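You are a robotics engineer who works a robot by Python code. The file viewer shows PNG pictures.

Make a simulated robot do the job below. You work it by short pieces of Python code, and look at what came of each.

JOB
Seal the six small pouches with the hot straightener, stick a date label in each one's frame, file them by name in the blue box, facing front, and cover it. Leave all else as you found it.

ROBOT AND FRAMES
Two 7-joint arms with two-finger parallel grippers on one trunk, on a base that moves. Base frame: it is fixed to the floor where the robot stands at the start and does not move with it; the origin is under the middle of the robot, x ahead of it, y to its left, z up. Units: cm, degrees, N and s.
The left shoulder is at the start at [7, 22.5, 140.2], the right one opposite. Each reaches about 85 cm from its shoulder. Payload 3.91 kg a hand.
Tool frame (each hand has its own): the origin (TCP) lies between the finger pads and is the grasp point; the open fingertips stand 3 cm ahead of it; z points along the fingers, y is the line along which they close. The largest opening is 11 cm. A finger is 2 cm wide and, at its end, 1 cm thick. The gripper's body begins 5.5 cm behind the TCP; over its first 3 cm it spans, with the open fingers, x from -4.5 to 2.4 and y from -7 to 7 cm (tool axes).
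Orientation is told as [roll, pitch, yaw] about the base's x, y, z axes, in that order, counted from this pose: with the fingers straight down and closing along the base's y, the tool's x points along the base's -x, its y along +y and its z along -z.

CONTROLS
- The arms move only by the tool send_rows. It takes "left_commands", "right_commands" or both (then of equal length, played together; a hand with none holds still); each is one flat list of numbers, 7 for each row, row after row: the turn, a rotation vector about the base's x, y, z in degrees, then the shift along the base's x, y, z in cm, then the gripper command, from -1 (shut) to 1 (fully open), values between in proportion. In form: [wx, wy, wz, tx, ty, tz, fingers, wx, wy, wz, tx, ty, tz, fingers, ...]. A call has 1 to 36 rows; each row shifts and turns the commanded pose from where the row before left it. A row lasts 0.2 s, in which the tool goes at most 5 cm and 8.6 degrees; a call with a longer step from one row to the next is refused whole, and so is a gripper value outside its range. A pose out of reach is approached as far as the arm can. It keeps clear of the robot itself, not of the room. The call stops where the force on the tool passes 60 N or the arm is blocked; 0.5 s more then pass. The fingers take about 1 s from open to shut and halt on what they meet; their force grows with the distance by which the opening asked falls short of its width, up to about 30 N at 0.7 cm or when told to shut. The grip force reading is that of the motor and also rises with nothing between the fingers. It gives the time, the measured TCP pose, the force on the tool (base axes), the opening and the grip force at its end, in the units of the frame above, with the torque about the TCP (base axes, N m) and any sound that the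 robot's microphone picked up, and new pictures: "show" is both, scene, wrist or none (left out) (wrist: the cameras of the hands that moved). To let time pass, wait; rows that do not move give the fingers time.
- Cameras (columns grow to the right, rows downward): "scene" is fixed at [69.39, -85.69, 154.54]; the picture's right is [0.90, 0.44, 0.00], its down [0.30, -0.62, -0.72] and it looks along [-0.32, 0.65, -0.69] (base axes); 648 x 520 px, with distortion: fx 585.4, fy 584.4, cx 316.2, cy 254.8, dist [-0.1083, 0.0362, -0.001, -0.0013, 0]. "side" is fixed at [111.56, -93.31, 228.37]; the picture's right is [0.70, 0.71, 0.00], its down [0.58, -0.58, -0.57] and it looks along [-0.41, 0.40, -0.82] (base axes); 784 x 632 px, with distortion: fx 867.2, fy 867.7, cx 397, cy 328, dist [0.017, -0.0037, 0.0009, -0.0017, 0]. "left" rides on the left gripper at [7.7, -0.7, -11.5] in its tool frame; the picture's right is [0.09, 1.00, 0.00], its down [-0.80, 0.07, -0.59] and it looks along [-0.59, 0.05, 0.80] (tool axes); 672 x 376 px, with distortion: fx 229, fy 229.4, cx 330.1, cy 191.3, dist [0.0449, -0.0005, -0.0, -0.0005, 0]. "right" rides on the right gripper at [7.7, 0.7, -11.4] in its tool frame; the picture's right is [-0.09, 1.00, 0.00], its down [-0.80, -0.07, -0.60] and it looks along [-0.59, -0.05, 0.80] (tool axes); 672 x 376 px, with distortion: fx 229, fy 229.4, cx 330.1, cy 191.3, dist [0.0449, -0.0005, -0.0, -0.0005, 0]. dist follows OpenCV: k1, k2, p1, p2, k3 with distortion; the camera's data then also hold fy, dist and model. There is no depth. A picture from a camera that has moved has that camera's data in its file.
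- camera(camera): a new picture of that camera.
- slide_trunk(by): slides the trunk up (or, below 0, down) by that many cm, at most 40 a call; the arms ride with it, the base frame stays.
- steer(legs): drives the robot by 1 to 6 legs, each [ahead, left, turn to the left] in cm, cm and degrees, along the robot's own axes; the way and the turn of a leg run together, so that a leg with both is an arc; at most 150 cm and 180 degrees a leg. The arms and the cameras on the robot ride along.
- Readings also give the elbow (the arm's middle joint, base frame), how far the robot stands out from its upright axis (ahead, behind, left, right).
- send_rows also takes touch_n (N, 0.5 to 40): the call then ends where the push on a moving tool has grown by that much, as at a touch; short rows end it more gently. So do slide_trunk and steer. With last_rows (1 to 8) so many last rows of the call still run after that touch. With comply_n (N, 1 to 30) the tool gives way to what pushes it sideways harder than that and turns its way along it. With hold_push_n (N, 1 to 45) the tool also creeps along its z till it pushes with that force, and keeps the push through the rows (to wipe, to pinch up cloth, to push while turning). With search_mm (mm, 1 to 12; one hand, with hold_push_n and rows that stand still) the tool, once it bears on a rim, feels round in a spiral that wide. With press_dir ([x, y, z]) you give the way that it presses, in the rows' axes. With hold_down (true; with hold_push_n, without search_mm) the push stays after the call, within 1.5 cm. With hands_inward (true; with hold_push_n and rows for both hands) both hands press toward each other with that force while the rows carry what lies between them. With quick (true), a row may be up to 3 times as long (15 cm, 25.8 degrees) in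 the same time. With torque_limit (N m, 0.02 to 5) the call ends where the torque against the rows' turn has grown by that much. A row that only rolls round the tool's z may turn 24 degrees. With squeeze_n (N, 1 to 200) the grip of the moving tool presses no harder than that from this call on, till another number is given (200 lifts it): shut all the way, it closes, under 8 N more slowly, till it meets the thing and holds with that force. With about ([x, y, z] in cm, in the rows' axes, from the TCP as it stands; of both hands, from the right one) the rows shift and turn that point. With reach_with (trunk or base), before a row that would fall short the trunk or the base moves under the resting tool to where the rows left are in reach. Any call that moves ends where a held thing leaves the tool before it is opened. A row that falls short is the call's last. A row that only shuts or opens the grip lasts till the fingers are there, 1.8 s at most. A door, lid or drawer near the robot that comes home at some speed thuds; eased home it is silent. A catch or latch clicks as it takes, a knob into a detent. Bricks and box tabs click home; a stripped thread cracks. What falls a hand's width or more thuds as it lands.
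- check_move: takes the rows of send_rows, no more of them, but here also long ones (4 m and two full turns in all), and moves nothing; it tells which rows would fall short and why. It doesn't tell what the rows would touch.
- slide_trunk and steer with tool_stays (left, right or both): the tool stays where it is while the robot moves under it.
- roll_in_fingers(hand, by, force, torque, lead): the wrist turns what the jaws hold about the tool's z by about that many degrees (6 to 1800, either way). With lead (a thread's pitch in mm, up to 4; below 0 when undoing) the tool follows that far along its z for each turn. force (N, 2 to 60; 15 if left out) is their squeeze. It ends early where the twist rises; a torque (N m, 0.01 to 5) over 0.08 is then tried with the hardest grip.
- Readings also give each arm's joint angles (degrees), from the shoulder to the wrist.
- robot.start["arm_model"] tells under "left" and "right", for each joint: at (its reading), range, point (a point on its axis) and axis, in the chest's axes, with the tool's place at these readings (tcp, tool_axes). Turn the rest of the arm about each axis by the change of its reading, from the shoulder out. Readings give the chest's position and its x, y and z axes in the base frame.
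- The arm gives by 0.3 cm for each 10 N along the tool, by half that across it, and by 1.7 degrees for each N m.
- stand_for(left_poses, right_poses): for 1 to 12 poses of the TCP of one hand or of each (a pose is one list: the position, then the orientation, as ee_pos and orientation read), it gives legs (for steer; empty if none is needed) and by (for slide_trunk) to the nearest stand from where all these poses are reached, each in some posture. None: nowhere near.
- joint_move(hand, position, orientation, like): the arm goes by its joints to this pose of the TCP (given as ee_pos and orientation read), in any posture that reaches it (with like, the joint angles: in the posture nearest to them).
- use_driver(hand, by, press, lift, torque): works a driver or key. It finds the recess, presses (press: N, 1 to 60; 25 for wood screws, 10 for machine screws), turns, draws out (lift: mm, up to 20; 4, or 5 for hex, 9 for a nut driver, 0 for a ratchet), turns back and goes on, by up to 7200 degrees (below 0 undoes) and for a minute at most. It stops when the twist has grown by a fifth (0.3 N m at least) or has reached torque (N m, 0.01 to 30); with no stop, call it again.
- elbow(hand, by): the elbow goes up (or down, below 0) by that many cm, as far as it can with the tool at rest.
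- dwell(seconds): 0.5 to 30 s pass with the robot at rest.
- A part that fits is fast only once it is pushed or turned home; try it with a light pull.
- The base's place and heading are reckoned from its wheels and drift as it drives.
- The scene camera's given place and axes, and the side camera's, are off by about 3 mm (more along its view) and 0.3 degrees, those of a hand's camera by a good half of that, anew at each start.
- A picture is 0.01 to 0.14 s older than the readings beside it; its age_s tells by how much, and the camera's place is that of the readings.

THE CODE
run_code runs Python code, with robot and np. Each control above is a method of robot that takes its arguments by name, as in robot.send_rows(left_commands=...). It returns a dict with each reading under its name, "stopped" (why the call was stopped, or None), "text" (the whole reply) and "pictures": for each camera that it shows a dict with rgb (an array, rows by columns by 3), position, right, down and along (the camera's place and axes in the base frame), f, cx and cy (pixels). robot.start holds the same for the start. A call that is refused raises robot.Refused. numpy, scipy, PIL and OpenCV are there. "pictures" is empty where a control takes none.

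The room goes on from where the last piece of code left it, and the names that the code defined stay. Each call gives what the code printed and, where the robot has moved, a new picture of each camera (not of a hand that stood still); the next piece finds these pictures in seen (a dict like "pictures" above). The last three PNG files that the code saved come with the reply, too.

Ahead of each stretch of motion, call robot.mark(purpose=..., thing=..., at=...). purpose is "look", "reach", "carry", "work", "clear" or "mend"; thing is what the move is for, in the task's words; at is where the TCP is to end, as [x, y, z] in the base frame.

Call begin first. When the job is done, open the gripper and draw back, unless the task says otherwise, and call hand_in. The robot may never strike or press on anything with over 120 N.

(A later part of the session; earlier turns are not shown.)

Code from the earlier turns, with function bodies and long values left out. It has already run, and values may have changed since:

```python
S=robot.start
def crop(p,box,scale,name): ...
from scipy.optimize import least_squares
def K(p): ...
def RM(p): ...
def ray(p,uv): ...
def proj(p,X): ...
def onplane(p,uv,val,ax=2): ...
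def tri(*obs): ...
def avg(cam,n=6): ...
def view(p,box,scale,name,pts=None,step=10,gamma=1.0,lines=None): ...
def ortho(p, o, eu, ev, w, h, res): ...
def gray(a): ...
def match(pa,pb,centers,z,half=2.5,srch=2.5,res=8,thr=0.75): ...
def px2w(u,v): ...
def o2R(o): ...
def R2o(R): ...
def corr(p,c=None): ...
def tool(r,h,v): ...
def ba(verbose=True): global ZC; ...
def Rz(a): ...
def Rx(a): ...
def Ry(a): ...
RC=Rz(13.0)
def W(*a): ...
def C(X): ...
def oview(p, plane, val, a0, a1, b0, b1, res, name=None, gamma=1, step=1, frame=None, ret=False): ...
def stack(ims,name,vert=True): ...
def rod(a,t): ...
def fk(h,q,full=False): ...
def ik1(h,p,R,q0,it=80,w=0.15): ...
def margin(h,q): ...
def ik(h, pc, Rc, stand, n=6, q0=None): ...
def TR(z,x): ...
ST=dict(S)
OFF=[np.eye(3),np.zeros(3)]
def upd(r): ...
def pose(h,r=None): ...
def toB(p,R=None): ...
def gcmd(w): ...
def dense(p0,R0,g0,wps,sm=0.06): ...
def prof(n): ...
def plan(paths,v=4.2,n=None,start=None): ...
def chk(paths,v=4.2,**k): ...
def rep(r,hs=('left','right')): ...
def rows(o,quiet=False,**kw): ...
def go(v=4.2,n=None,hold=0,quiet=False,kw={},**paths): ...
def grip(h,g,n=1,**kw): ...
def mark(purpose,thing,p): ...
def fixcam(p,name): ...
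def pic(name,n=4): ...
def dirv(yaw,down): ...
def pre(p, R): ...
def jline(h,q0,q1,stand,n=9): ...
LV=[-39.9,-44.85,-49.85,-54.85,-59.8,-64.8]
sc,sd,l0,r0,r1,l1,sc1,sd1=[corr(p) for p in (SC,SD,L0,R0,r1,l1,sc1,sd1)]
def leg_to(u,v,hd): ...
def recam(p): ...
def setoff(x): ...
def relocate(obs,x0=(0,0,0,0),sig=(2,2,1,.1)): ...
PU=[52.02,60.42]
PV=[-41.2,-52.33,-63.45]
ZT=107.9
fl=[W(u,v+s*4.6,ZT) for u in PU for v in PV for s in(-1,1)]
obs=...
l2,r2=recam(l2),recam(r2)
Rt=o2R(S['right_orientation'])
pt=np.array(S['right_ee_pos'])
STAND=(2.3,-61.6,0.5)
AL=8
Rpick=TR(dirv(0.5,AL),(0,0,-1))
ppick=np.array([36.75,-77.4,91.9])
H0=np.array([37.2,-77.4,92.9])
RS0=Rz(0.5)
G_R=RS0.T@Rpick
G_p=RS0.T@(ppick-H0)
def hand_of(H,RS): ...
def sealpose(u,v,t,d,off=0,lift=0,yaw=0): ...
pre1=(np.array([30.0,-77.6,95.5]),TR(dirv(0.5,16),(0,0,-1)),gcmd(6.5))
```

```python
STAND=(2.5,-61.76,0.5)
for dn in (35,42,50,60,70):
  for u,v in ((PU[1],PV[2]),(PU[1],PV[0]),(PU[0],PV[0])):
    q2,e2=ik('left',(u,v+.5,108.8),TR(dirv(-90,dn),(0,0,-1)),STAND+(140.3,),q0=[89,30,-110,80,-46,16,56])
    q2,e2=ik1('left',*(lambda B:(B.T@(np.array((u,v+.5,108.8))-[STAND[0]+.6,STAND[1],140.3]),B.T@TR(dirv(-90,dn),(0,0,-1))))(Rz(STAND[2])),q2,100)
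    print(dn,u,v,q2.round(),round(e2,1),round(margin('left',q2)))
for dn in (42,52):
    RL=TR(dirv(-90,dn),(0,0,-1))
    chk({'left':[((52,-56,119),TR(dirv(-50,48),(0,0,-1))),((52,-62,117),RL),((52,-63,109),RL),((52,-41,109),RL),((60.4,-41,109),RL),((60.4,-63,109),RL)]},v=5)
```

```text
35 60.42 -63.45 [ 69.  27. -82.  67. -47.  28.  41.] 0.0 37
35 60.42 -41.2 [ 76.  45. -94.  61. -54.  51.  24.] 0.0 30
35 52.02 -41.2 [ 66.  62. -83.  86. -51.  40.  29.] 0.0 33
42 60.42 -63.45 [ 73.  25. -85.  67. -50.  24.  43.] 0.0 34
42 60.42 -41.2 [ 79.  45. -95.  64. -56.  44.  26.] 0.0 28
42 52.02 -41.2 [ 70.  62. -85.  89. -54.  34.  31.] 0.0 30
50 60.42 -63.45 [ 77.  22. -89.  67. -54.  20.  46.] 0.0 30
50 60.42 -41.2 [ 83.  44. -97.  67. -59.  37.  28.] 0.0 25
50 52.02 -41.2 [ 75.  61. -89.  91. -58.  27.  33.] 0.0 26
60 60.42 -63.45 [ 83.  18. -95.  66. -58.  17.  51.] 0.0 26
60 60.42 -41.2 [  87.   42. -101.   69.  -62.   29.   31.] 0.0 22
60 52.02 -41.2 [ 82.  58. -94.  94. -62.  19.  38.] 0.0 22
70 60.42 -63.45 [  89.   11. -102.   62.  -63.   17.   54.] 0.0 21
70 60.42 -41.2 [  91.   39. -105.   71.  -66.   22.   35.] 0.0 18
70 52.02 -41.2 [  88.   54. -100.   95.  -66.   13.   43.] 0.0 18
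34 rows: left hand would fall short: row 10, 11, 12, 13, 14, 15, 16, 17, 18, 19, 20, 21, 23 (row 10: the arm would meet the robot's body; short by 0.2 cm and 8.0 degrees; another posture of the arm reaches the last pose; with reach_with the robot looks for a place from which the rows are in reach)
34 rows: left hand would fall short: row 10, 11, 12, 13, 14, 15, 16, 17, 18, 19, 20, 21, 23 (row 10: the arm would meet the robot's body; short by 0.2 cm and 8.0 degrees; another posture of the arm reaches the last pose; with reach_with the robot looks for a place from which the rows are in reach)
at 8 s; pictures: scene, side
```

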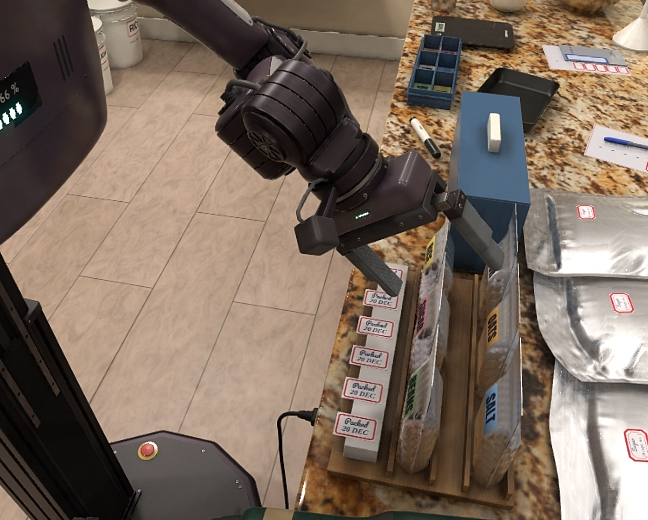

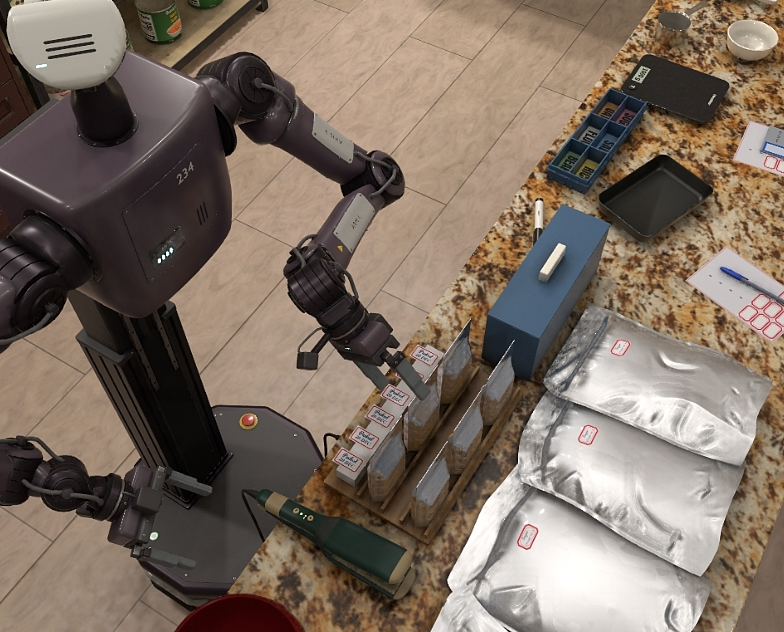

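```python
def qpose(h,q,stand=None):
    p,R=fk(h,q);B=np.array(ST['chest axes']).T
    return RC.T@(OFF[0]@(B@p+ST['chest position'])+OFF[1]),RC.T@OFF[0]@B@R
def qik(h,pc,Rc,q0,it=80,w=.15):
    pb,Rb=toB(pc,Rc);B=np.array(ST['chest axes']).T
    return ik1(h,B.T@(pb-ST['chest position']),B.T@Rb,q0,it,w)
RLs=TR(dirv(-90,48),(0,0,-1))
qa=np.array(ST['left_joint angles']);qb,e=qik('left',(53,-52,120),RLs,[75,61,-89,91,-58,27,33]);print(qb,e)
wp=[qpose('left',qa+(qb-qa)*s) for s in (.25,.5,.75)]
for w in wp: print(w[0],w[1][:,2])
chk({'left':wp+[((53,-52,120),RLs)]})
chk({'left':[((54,-54,119),TR(dirv(-30,45),(0,-.3,-1))),((55,-50,120),TR(dirv(-60,45),(0,0,-1))),((53,-52,120),RLs)]})
chk({'left':[((55,-48,119),TR(dirv(-60,50),(0,0,-1))),((53,-52,120),RLs)]})
```

```text
[ 89.54  51.58 -89.22  98.86 -57.2   27.02  55.1 ] 1.1610726216523951e-14
[ 57.57 -62.13 122.02] [ 0.9  -0.24 -0.37]
[ 59.26 -65.4  122.01] [ 0.74 -0.58 -0.34]
[ 57.49 -61.4  118.95] [ 0.4  -0.71 -0.58]
26 rows: every row is in reach
25 rows: left hand would fall short: row 11, 14, 20, 21, 22, 23, 24, 25 (row 11: the arm would meet the robot's body; short by 0.4 cm and 5.0 degrees; another posture of the arm reaches the last pose; with reach_with the robot looks for a place from which the rows are in reach)
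25 rows: every row is in reach
at 8 s; pictures: scene, side
```

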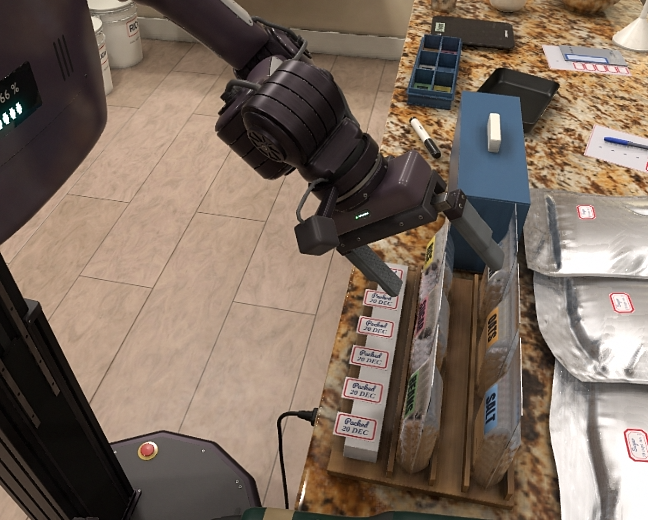

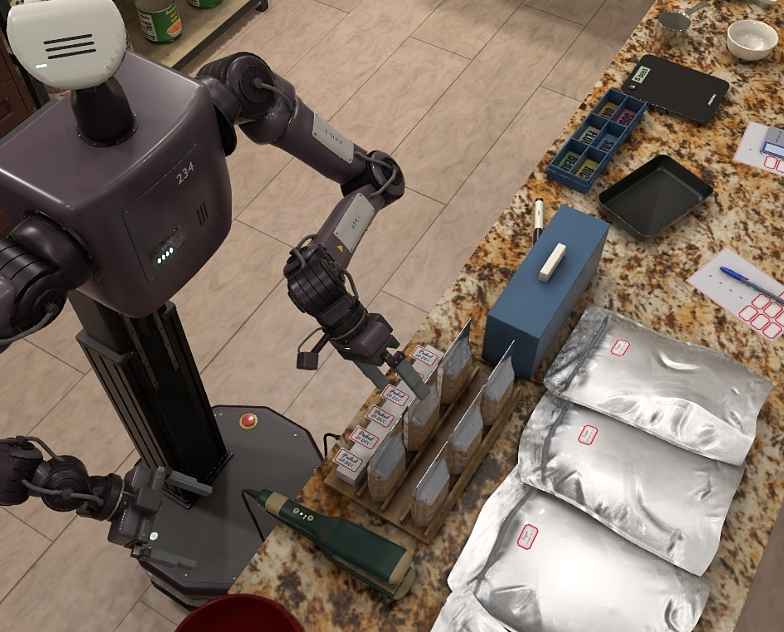

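```python
PL=[((54,-50,120),TR(dirv(-60,50),(0,0,-1))),((52,-50,121),RLs)]
PR=[((30,-81,101),TR(dirv(8,26),(0,0,-1)),gcmd(7.5)),((31.5,-77.5,95),TR(dirv(0.5,14),(0,0,-1)),gcmd(6.0))]
r=chk({'left':PL,'right':PR})
if 'every row' in r['text']:
    mark('reach','hot straightener',ppick)
    go(left=PL,right=PR)
    r3=pic('right');l3=pic('left');sd3=pic('side')
    def sline(H,RS,ang=12):
        L=[]
        for A in (0,ang):
            M=RS@Ry(-A); s=-1 if A==0 else 1
            for n in(0.3*s,2*s):
                o=[(-1.7,1.65),(10.5,1.65),(13,2.9),(27.3,2.9),(27.3,-2.9),(13,-2.9),(10.5,-1.65),(-1.7,-1.65),(-1.7,1.65)]
                L.append([W(H+M@np.array([a,w,n])) for a,w in o])
        return L
    view(r3,(180,60,480,260),4,'a.png',lines=sline(H0,RS0),gamma=.5)
    view(l3,(180,0,480,230),4,'b.png',lines=sline(H0,RS0),pts=fl,gamma=.7)
```

```text
25 rows: every row is in reach
left p [ 51.77 -49.94 121.07] z [ 0.   -0.67 -0.74] x [-0.    0.74 -0.67] w 11.01 gf 0.1 F [1.   0.79 0.3 ] M [-0.01 -0.02  0.02] q [ 73.  53. -64. 101. -73.  21.  50.]
right p [ 31.57 -77.35  95.27] z [ 0.97  0.   -0.24] x [-0.24 -0.   -0.97] w 5.98 gf 0.2 F [-1.06  0.76  0.2 ] M [-0.05  0.    0.02] q [-25.  37. -66. 105.  70.   4.  24.]
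time: 17.2 | left joints allow a turn about the tool's z of: [230.0, -120.0] | right joints allow a turn about the tool's z of: [180.0, -200.0] | stopped: None
at 17 s; pictures: scene, right, left, side, a.png, b.png
```

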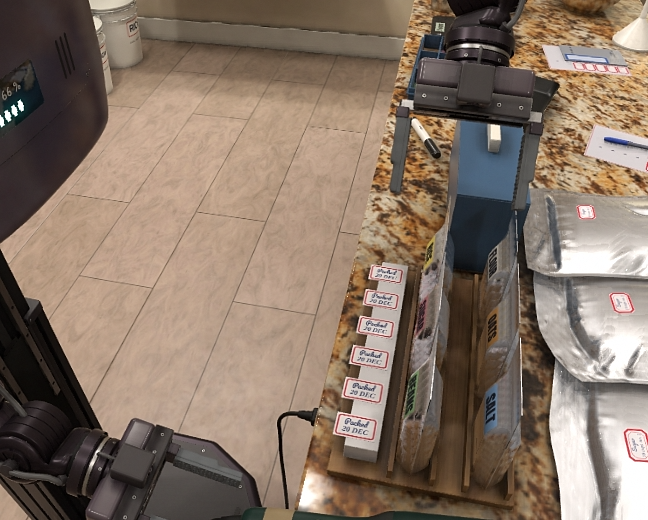

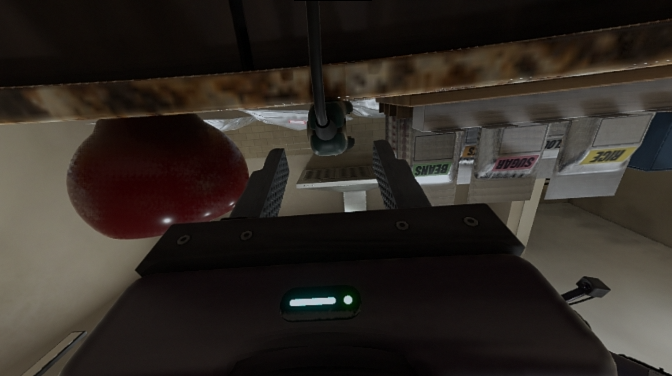

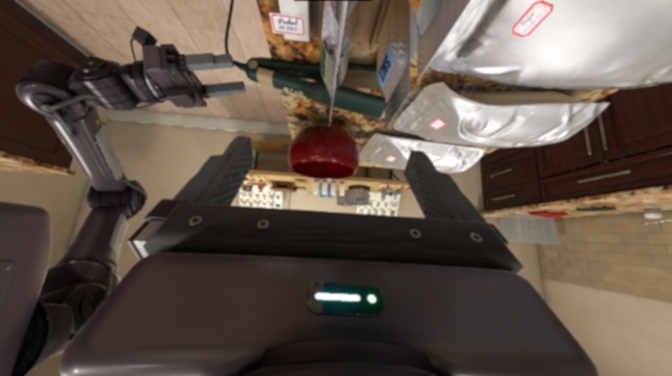

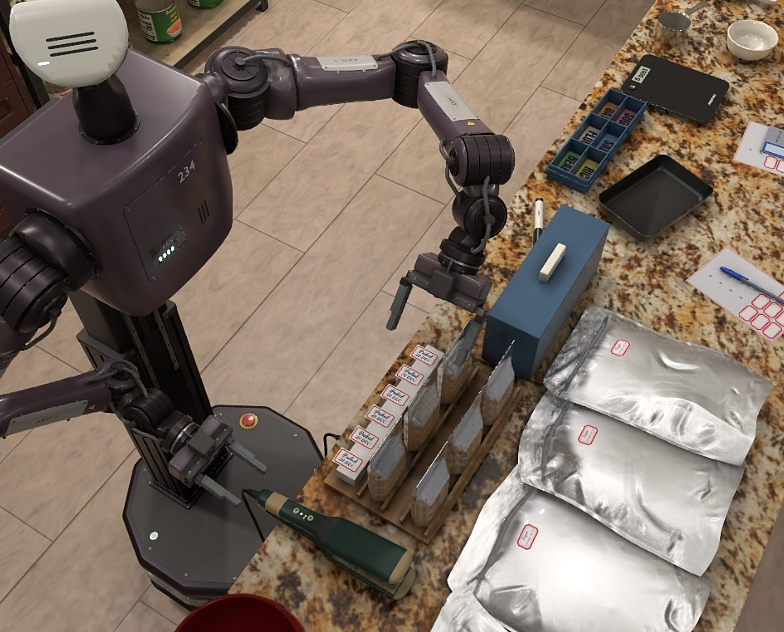

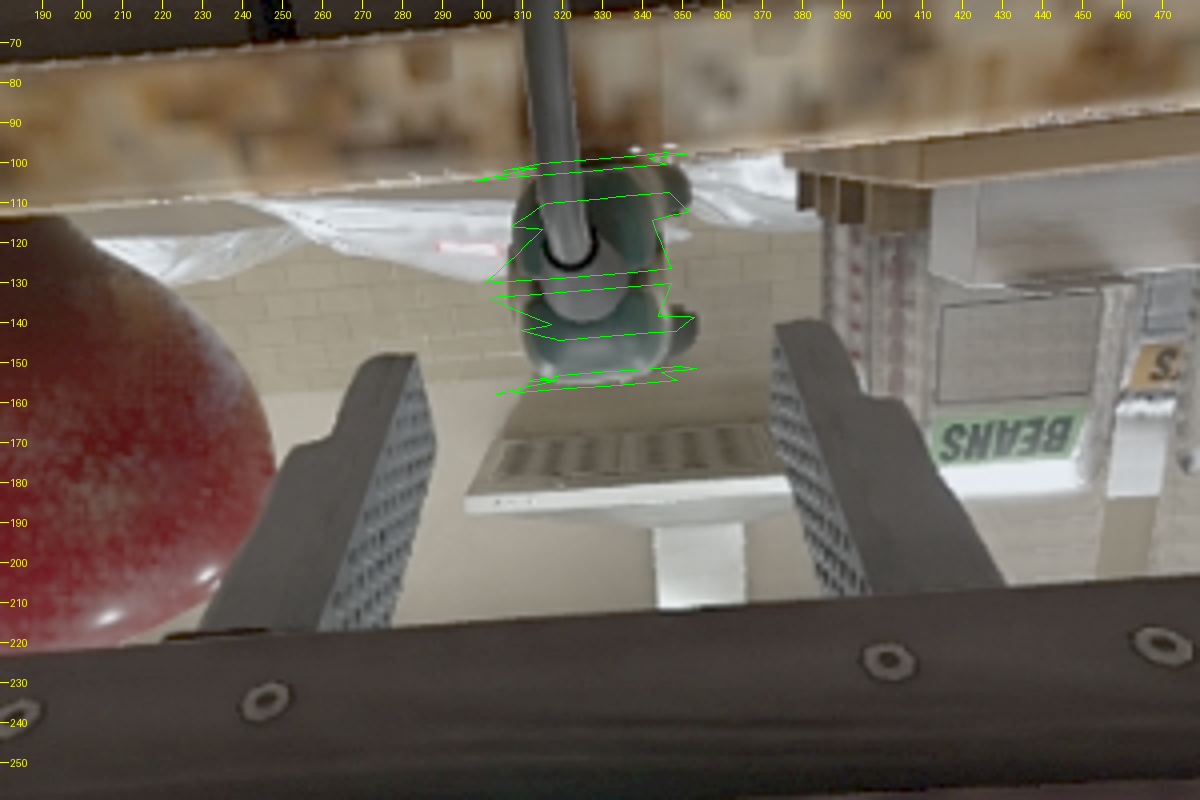

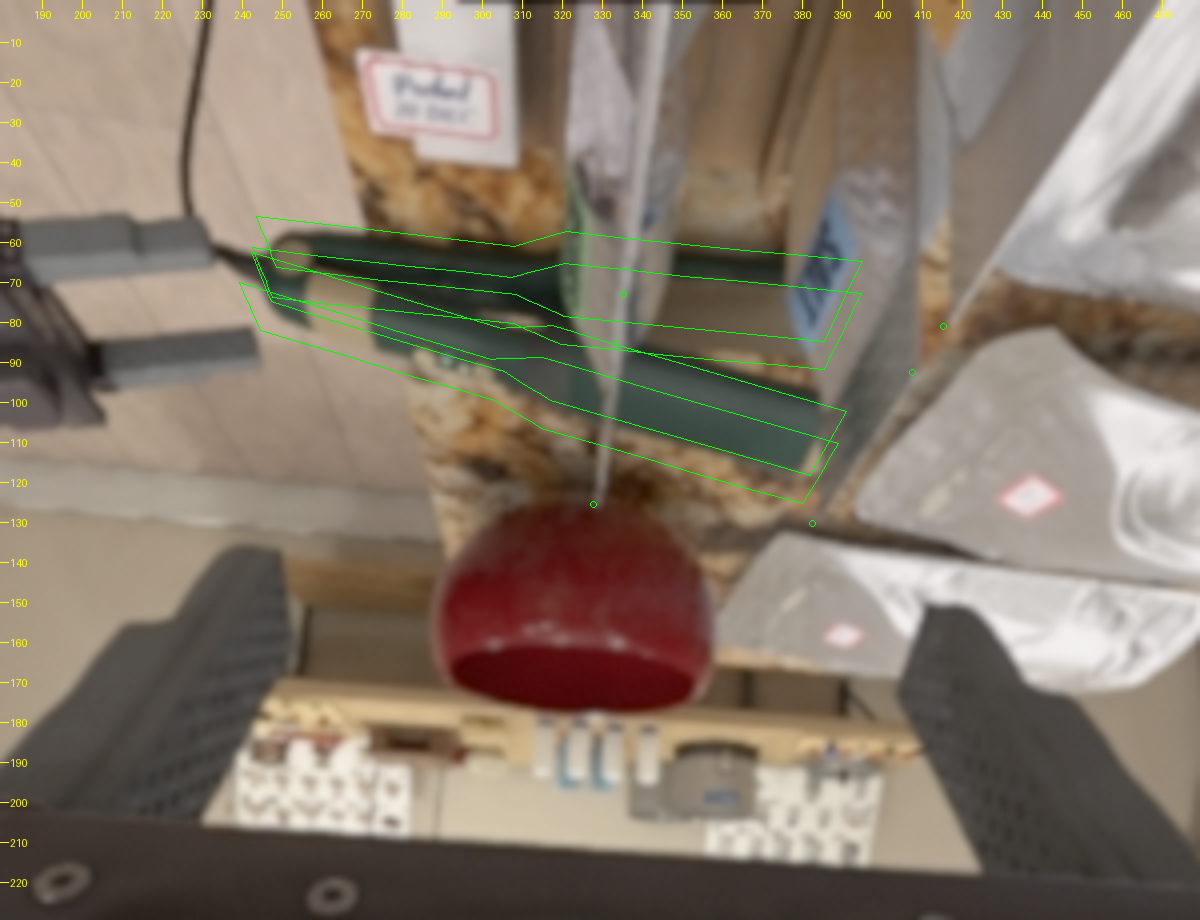

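```python
H0=np.array([37.2,-77.3,92.9]);RS0=Rz(0.3);Rpick=TR(dirv(0.3,AL),(0,0,-1));ppick=np.array([36.75,-77.3,91.9])
mark('reach','hot straightener',ppick)
r=go(right=[((34,-77.3,92.7),Rpick,gcmd(5.2)),(ppick,Rpick,gcmd(5.0))],v=2,kw=dict(touch_n=6))
if not r['stopped']:
    r=grip('right',-1,2)
    r4=pic('right');view(r4,(200,60,460,240),4.5,'a.png',lines=sline(H0,RS0),gamma=.5)
    sc4=pic('scene');view(sc4,(150,420,400,520),5,'b.png',gamma=.6)
```

```text
right p [ 36.77 -77.32  91.75] z [ 0.99  0.   -0.14] x [-0.14  0.   -0.99] w 5.0 gf 0.1 F [-0.84  0.81 -0.4 ] M [-0.04  0.01  0.01] q [-18.  30. -62.  90.  67.   9.  31.]
time: 21.3 | right joints allow a turn about the tool's z of: [180.0, -210.0] | stopped: None
right p [ 36.78 -77.29  91.76] z [ 0.99  0.   -0.14] x [-0.14  0.   -0.99] w 3.09 gf 30.1 F [-0.88  0.2   0.3 ] M [-0.01  0.01 -0.06] q [-18.  30. -62.  90.  67.   9.  31.]
time: 22.8 | right joints allow a turn about the tool's z of: [180.0, -210.0] | stopped: None
at 23 s; pictures: scene, right, side, a.png, b.png
```

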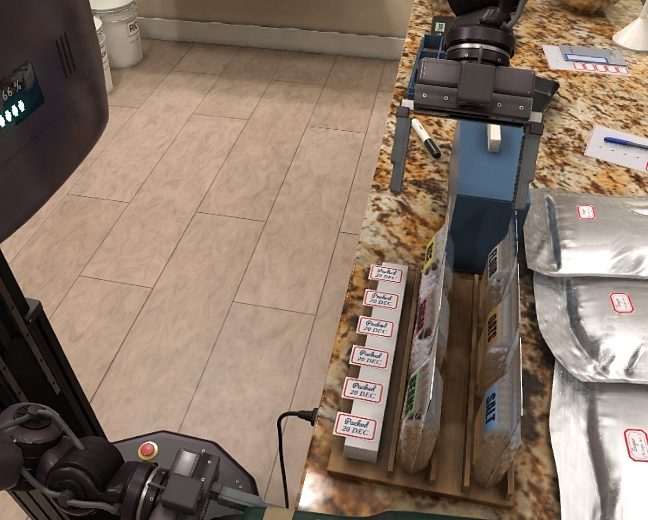

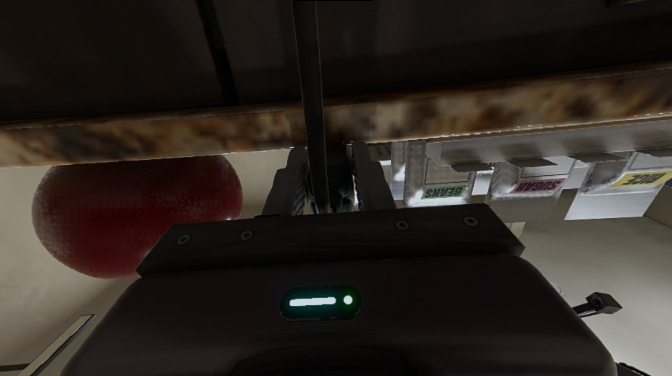

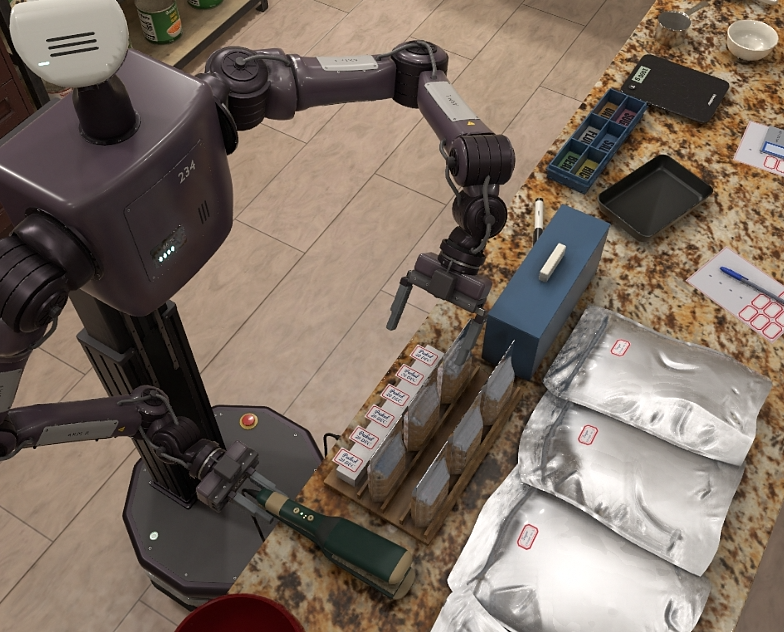

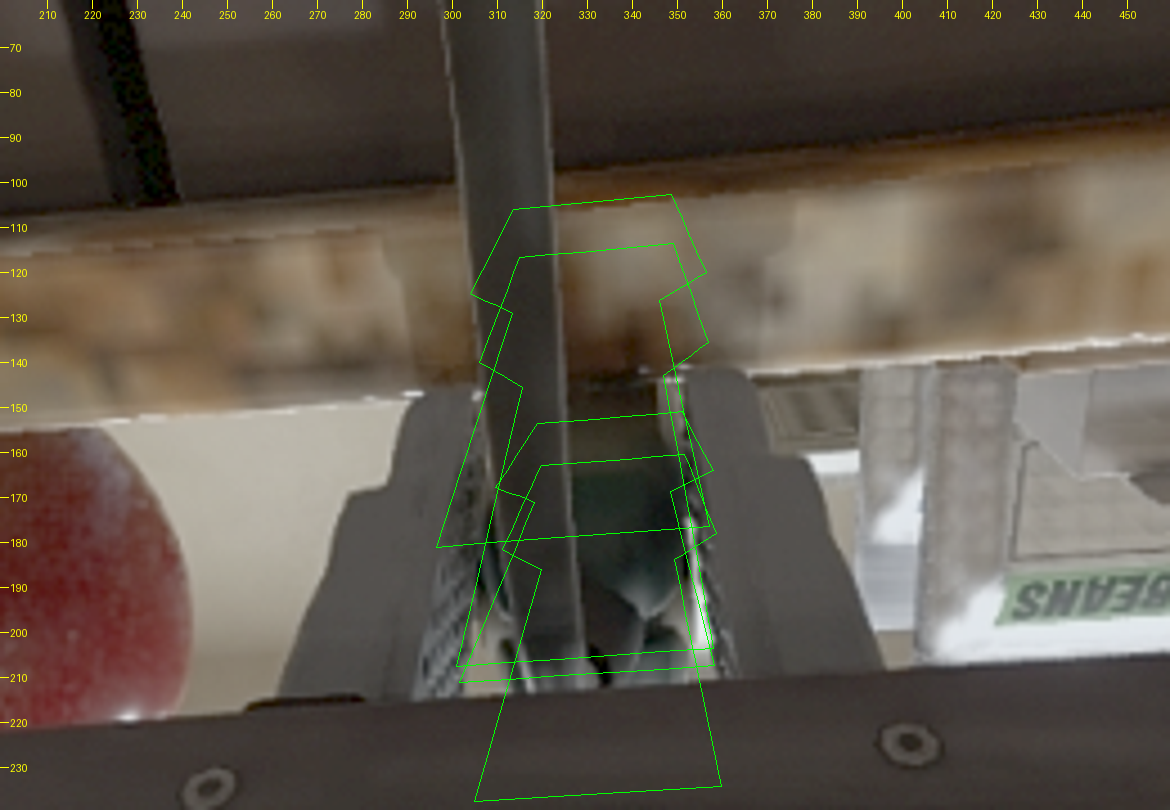

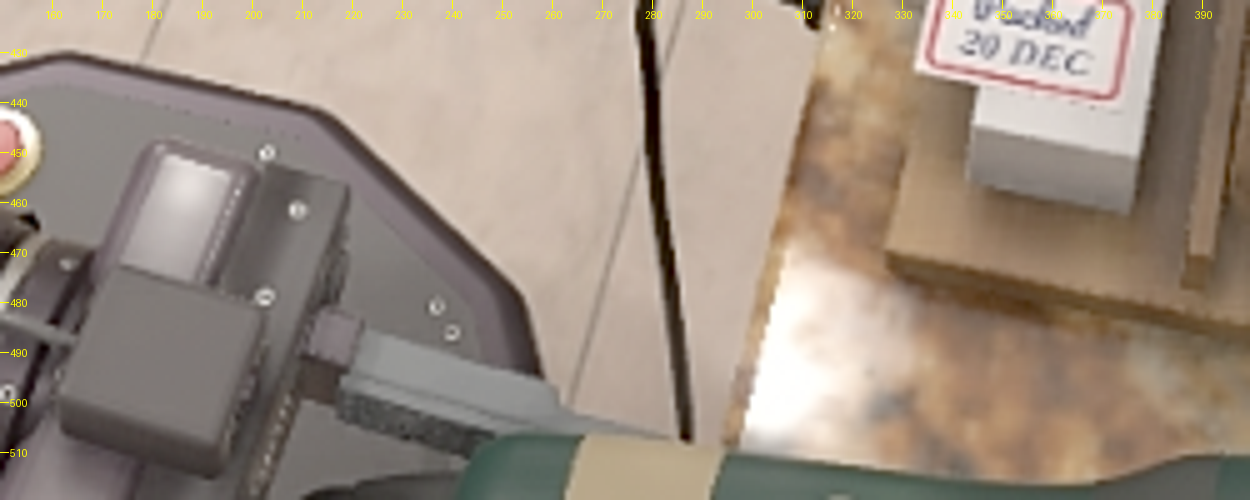

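```python
pk,Rk=pose('right');G_R=RS0.T@Rk;G_p=RS0.T@(pk-H0);PICK=(pk.copy(),Rk.copy())
mark('carry','hot straightener',pk+[0,0,5])
r=go(right=[(pk+[-.3,0,5],Rk)],v=2,hold=2)
def spose():
    p,R=pose('right');RS=R@G_R.T;return p-RS@G_p,RS
l5=pic('left');sd5=pic('side');sc5=pic('scene');r5=pic('right')
view(l5,(180,20,430,160),5,'a.png',lines=sline(*spose()),gamma=.7)
view(sd5,(200,430,440,632),5,'b.png',lines=sline(*spose()),gamma=.7)
# bowl rim: fit a level circle
ob=[(l3,(292,166)),(l3,(322,160.5)),(l3,(353,168)),(l3,(322,177.5)),(l3,(303,174.5)),(l3,(345,175)),(sd,(240,594)),(sd,(270,601)),(sd,(290,614)),(sd,(200,605)),(r2,(10,245.5)),(r2,(100,240)),(r2,(140,235.5))]
def f(x):
    t=np.linspace(0,2*np.pi,1500);P=np.c_[x[0]+x[3]*np.cos(t),x[1]+x[3]*np.sin(t),x[2]+0*t]@RC.T
    return [np.linalg.norm(proj(p,P)-uv,axis=1).min() for p,uv in ob]
s=least_squares(f,[52,-102,104,11],diff_step=1e-3);print(s.x,s.fun)
```

```text
right p [ 36.42 -77.37  96.73] z [ 0.99  0.   -0.14] x [-0.14 -0.   -0.99] w 3.05 gf 29.1 F [-0.22 -0.05 -2.9 ] M [-0.03  0.3  -0.01] q [-20.  35. -62. 103.  68.   5.  24.]
time: 24.1 | right joints allow a turn about the tool's z of: [180.0, -200.0] | stopped: None
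[  52.35 -101.81  104.88    9.26] [1.12 0.13 1.57 1.22 1.13 2.11 0.91 1.45 1.1  1.95 0.8  0.67 0.33]
at 26 s; pictures: scene, right, side, a.png, b.png
```

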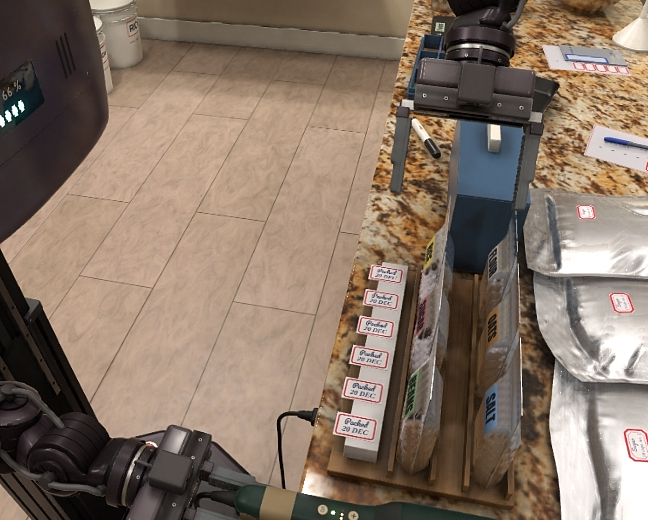

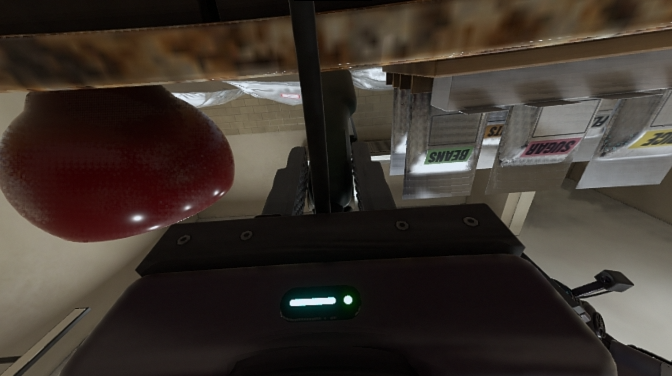

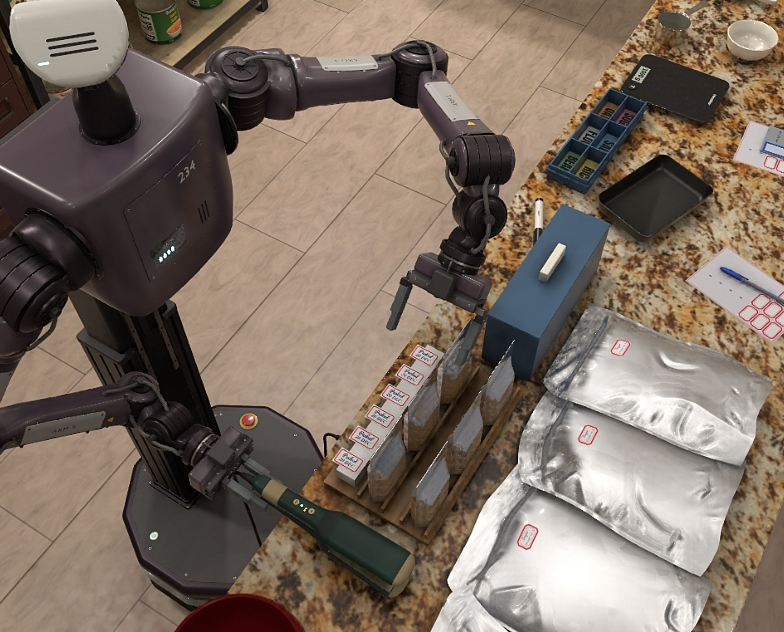

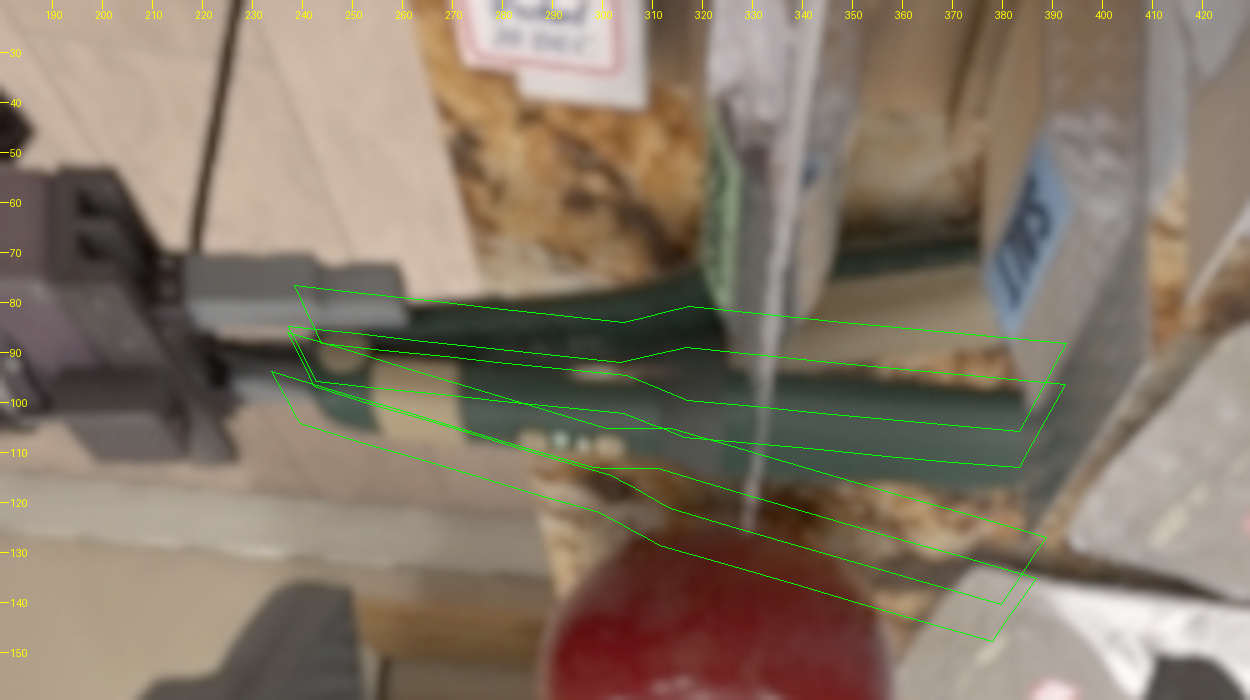

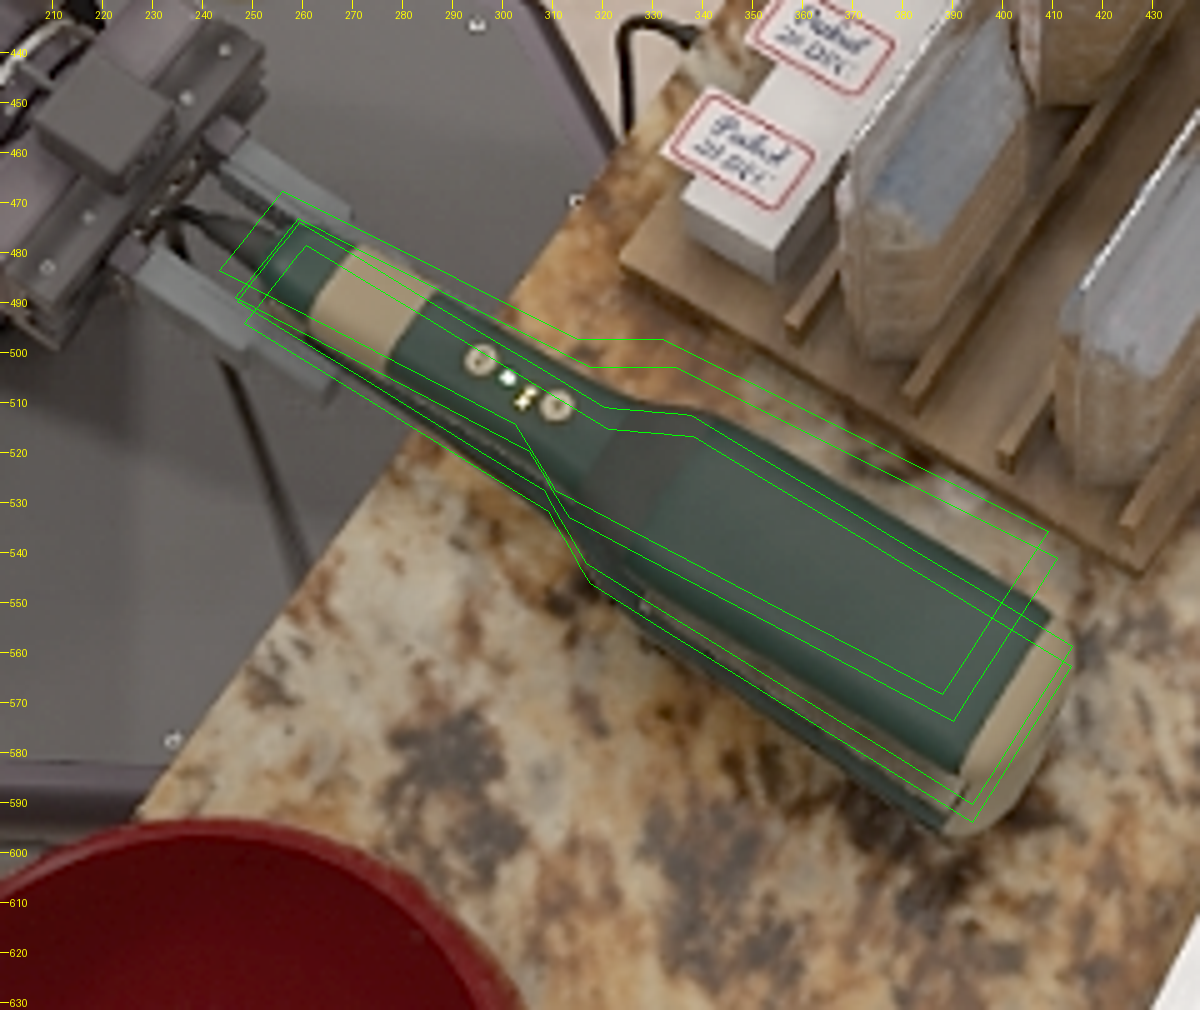

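```python
G_R0,G_p0=G_R.copy(),G_p.copy()
def slip(d,piv=(0.4,0,-1.2)):
    global G_R,G_p
    M=Ry(-d);piv=np.array(piv);G_R=M@G_R0;G_p=piv+M@(G_p0-piv)
slip(10.8)
H,RS=spose();print(H,RS[:,0],'tip bottom',H+RS@[26.5,0,-2])
view(l5,(180,20,430,160),5,'a.png',lines=sline(H,RS),gamma=.7)
view(sc5,(150,420,520,520),3.5,'b.png',lines=sline(H,RS),gamma=.7)
def RSof(yaw,down,roll): return Rz(yaw)@Ry(down)@Rx(-roll)
def key(H,tipz,roll,yaw=0.3):
    return hand_of(np.array(H,float),RSof(yaw,np.degrees(np.arcsin((H[2]-tipz)/26.5)),roll))
Hh,RSh,ch=sealpose(PU[0],PV[2],10,2.9,lift=6.5)
RSh=Rz(-6)@RSh
print(Hh,RSof(90,10,90),sealpose(0,0,10,3)[1])
PR=[key((37,-78.5,99.3),93.8,25),key((37,-80,100.8),94.4,50),key((37,-81,104.5),99,75),key((38,-82,113),111,90,4),key((44,-84,118),115.5,90,42),hand_of(Hh,RSh)]
o,tr=plan({'right':PR},4)
def clear(tr):
    pts_=np.array([Ry(-A)@np.array([a,w,n]) for A,n in((0,-2),(0,0),(12,0),(12,2)) for a in(13,17,21,25,27.5) for w in(-2.9,2.9)])
    for p,R in zip(*tr):
        RS=R@G_R.T;X=p-RS@G_p+pts_@RS.T
        d=np.maximum(np.maximum(np.array([50,-68.1,90])-X,X-np.array([62.4,-36,107.9])),0)
        print(p,'rack %.1f'%np.linalg.norm(d,axis=1).min(),'low %.1f'%X[:,2].min(),'vmin %.1f'%X[:,1].min())
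clear(tr['right']);chk({'right':PR},4)
```

```text
[ 37.07 -77.37  97.92] [ 0.98  0.   -0.19] tip bottom [ 62.73 -77.27  90.99]
[ 52.02 -83.49 117.37] [[ 0.   -0.   -1.  ]
 [ 0.98 -0.17  0.  ]
 [-0.17 -0.98  0.  ]] [[ 0.   -0.   -1.  ]
 [ 0.98 -0.17  0.  ]
 [-0.17 -0.98  0.  ]]
[ 36.42 -77.37  96.73] rack 6.2 low 90.8 vmin -80.2
[ 36.41 -77.49  96.83] rack 6.0 low 90.8 vmin -80.4
[ 36.4  -77.74  97.05] rack 5.7 low 90.7 vmin -80.6
[ 36.37 -78.13  97.4 ] rack 5.3 low 90.6 vmin -81.0
[ 36.36 -78.6   97.82] rack 4.9 low 90.6 vmin -81.5
[ 36.35 -79.08  98.27] rack 4.6 low 90.6 vmin -81.9
[ 36.36 -79.62  98.7 ] rack 4.3 low 90.5 vmin -82.4
[ 36.37 -80.18  99.16] rack 4.2 low 90.5 vmin -82.8
[ 36.39 -80.71  99.69] rack 4.1 low 90.6 vmin -83.2
[ 36.41 -81.15 100.37] rack 4.1 low 91.1 vmin -83.4
[ 36.43 -81.5  101.23] rack 4.2 low 92.1 vmin -83.5
[ 36.46 -81.81 102.33] rack 4.3 low 93.4 vmin -83.6
[ 36.51 -82.15 103.77] rack 4.5 low 95.0 vmin -83.6
[ 36.68 -82.54 106.32] rack 4.6 low 98.7 vmin -83.5
[ 37.12 -82.94 110.22] rack 4.6 low 103.9 vmin -83.3
[ 37.72 -83.35 113.13] rack 4.4 low 108.1 vmin -83.0
[ 38.56 -83.78 114.57] rack 2.4 low 109.5 vmin -81.9
[ 39.69 -84.23 115.83] rack 2.8 low 110.6 vmin -80.8
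[ 41.02 -84.66 116.85] rack 3.7 low 111.6 vmin -79.8
[ 42.45 -85.01 117.58] rack 4.4 low 112.2 vmin -78.7
[ 43.87 -85.21 117.97] rack 4.7 low 112.5 vmin -77.6
[ 45.21 -85.24 118.02] rack 4.5 low 112.3 vmin -76.5
[ 46.55 -85.2  118.02] rack 4.1 low 112.0 vmin -75.4
[ 47.92 -85.1  117.99] rack 3.7 low 111.6 vmin -74.4
[ 49.32 -84.94 117.92] rack 3.3 low 111.2 vmin -73.5
[ 50.75 -84.69 117.8 ] rack 2.8 low 110.7 vmin -72.7
[ 52.   -84.4  117.64] rack 2.3 low 110.2 vmin -72.1
[ 52.84 -84.17 117.51] rack 2.0 low 109.9 vmin -71.7
[ 53.27 -84.04 117.43] rack 1.8 low 109.7 vmin -71.5
28 rows: every row is in reach
at 26 s; pictures: scene, side, a.png, b.png
```

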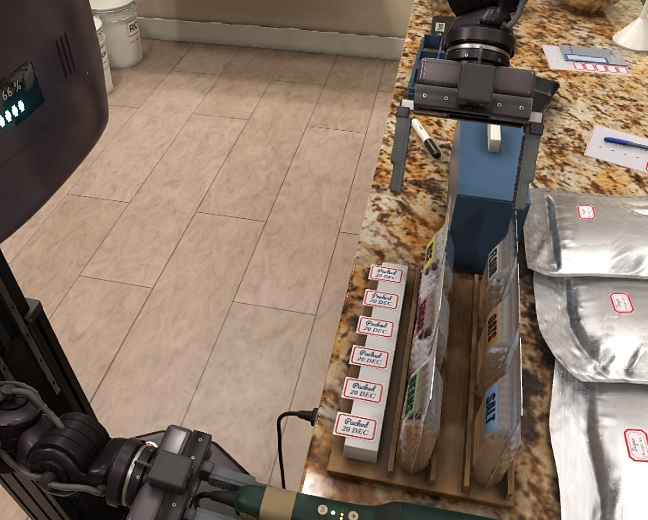

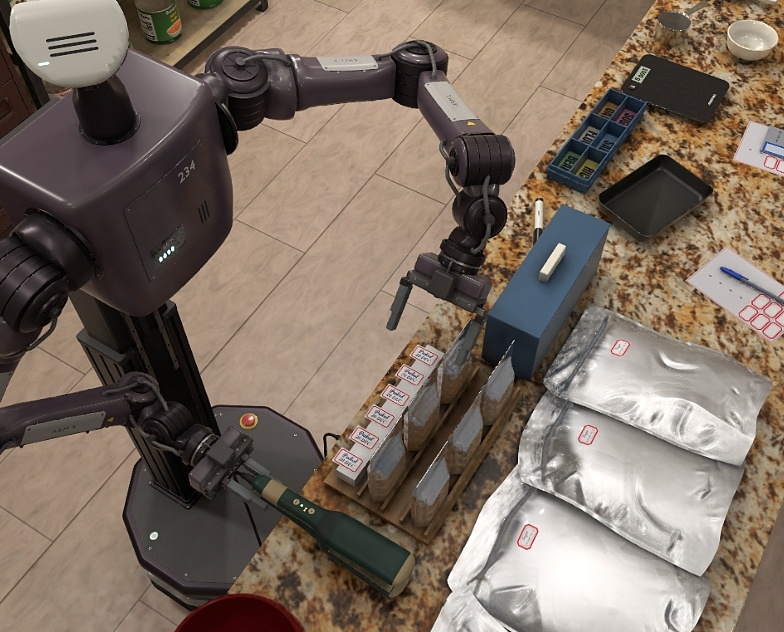

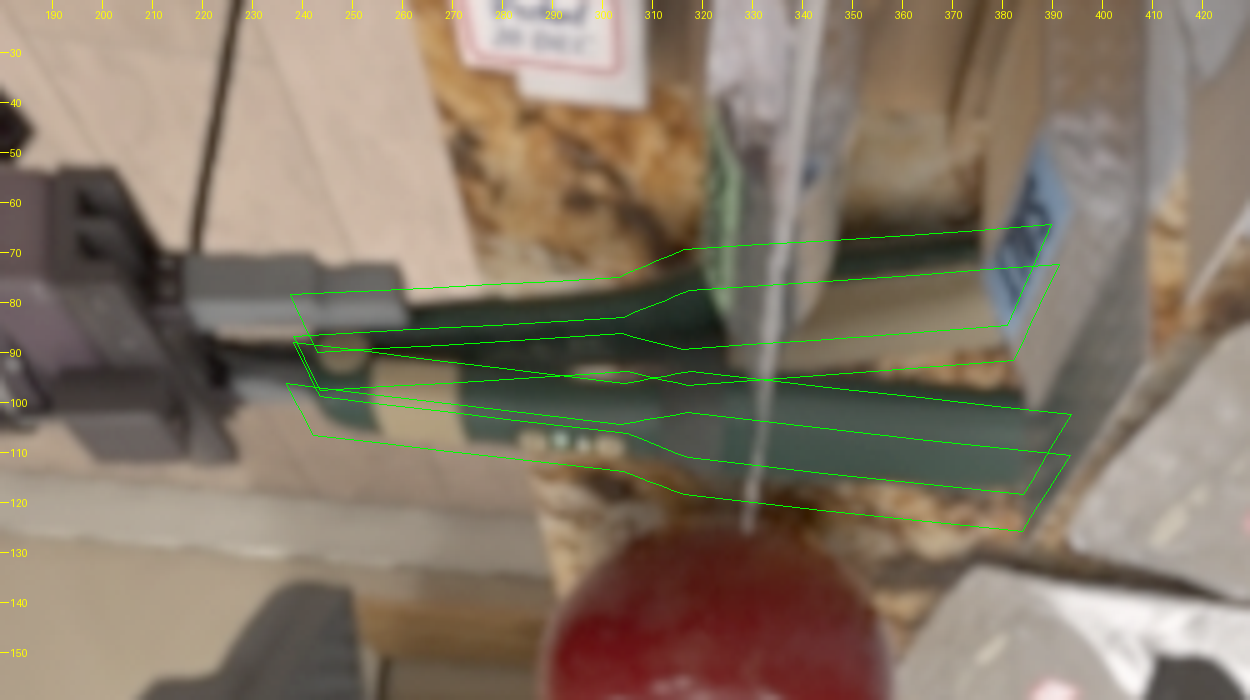

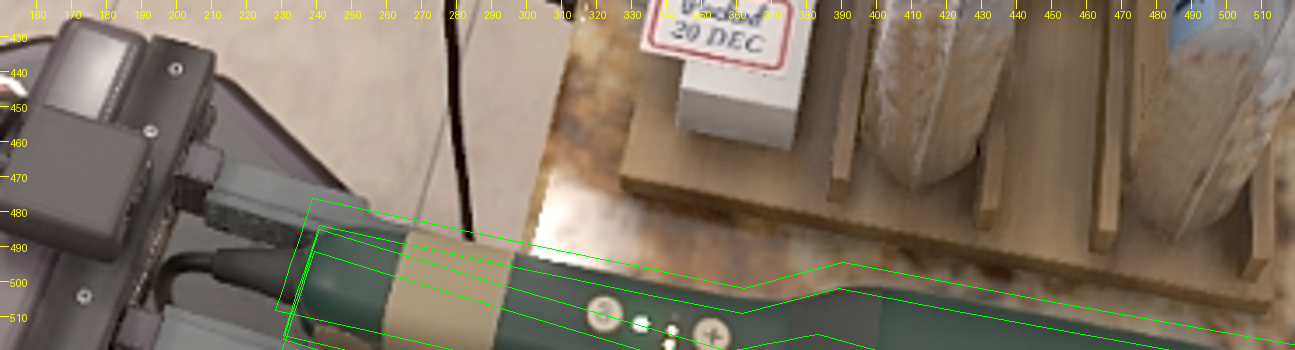

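```python
PR1=PR[:3]+[key((37.3,-81.5,108),104,90,0.3)]
mark('carry','hot straightener',PR1[-1][0])
r=go(right=PR1,v=4,hold=2)
l6=pic('left');sd6=pic('side');sc6=pic('scene');r6=pic('right')
view(l6,(180,40,430,200),5,'a.png',lines=sline(*spose()),gamma=.7)
view(sd6,(180,430,440,632),5,'b.png',lines=sline(*spose()),gamma=.7)
```

```text
right p [ 36.96 -82.89 107.93] z [ 0.99  0.05 -0.15] x [ 0.05 -1.   -0.01] w 3.09 gf 29.4 F [-0.55 -0.59 -3.5 ] M [ 0.01  0.48 -0.01] q [-20.  60. -66. 129.  73.  -4. -67.]
time: 30.8 | right joints allow a turn about the tool's z of: [240.0, -100.0] | stopped: None
at 31 s; pictures: scene, right, side, a.png, b.png
```

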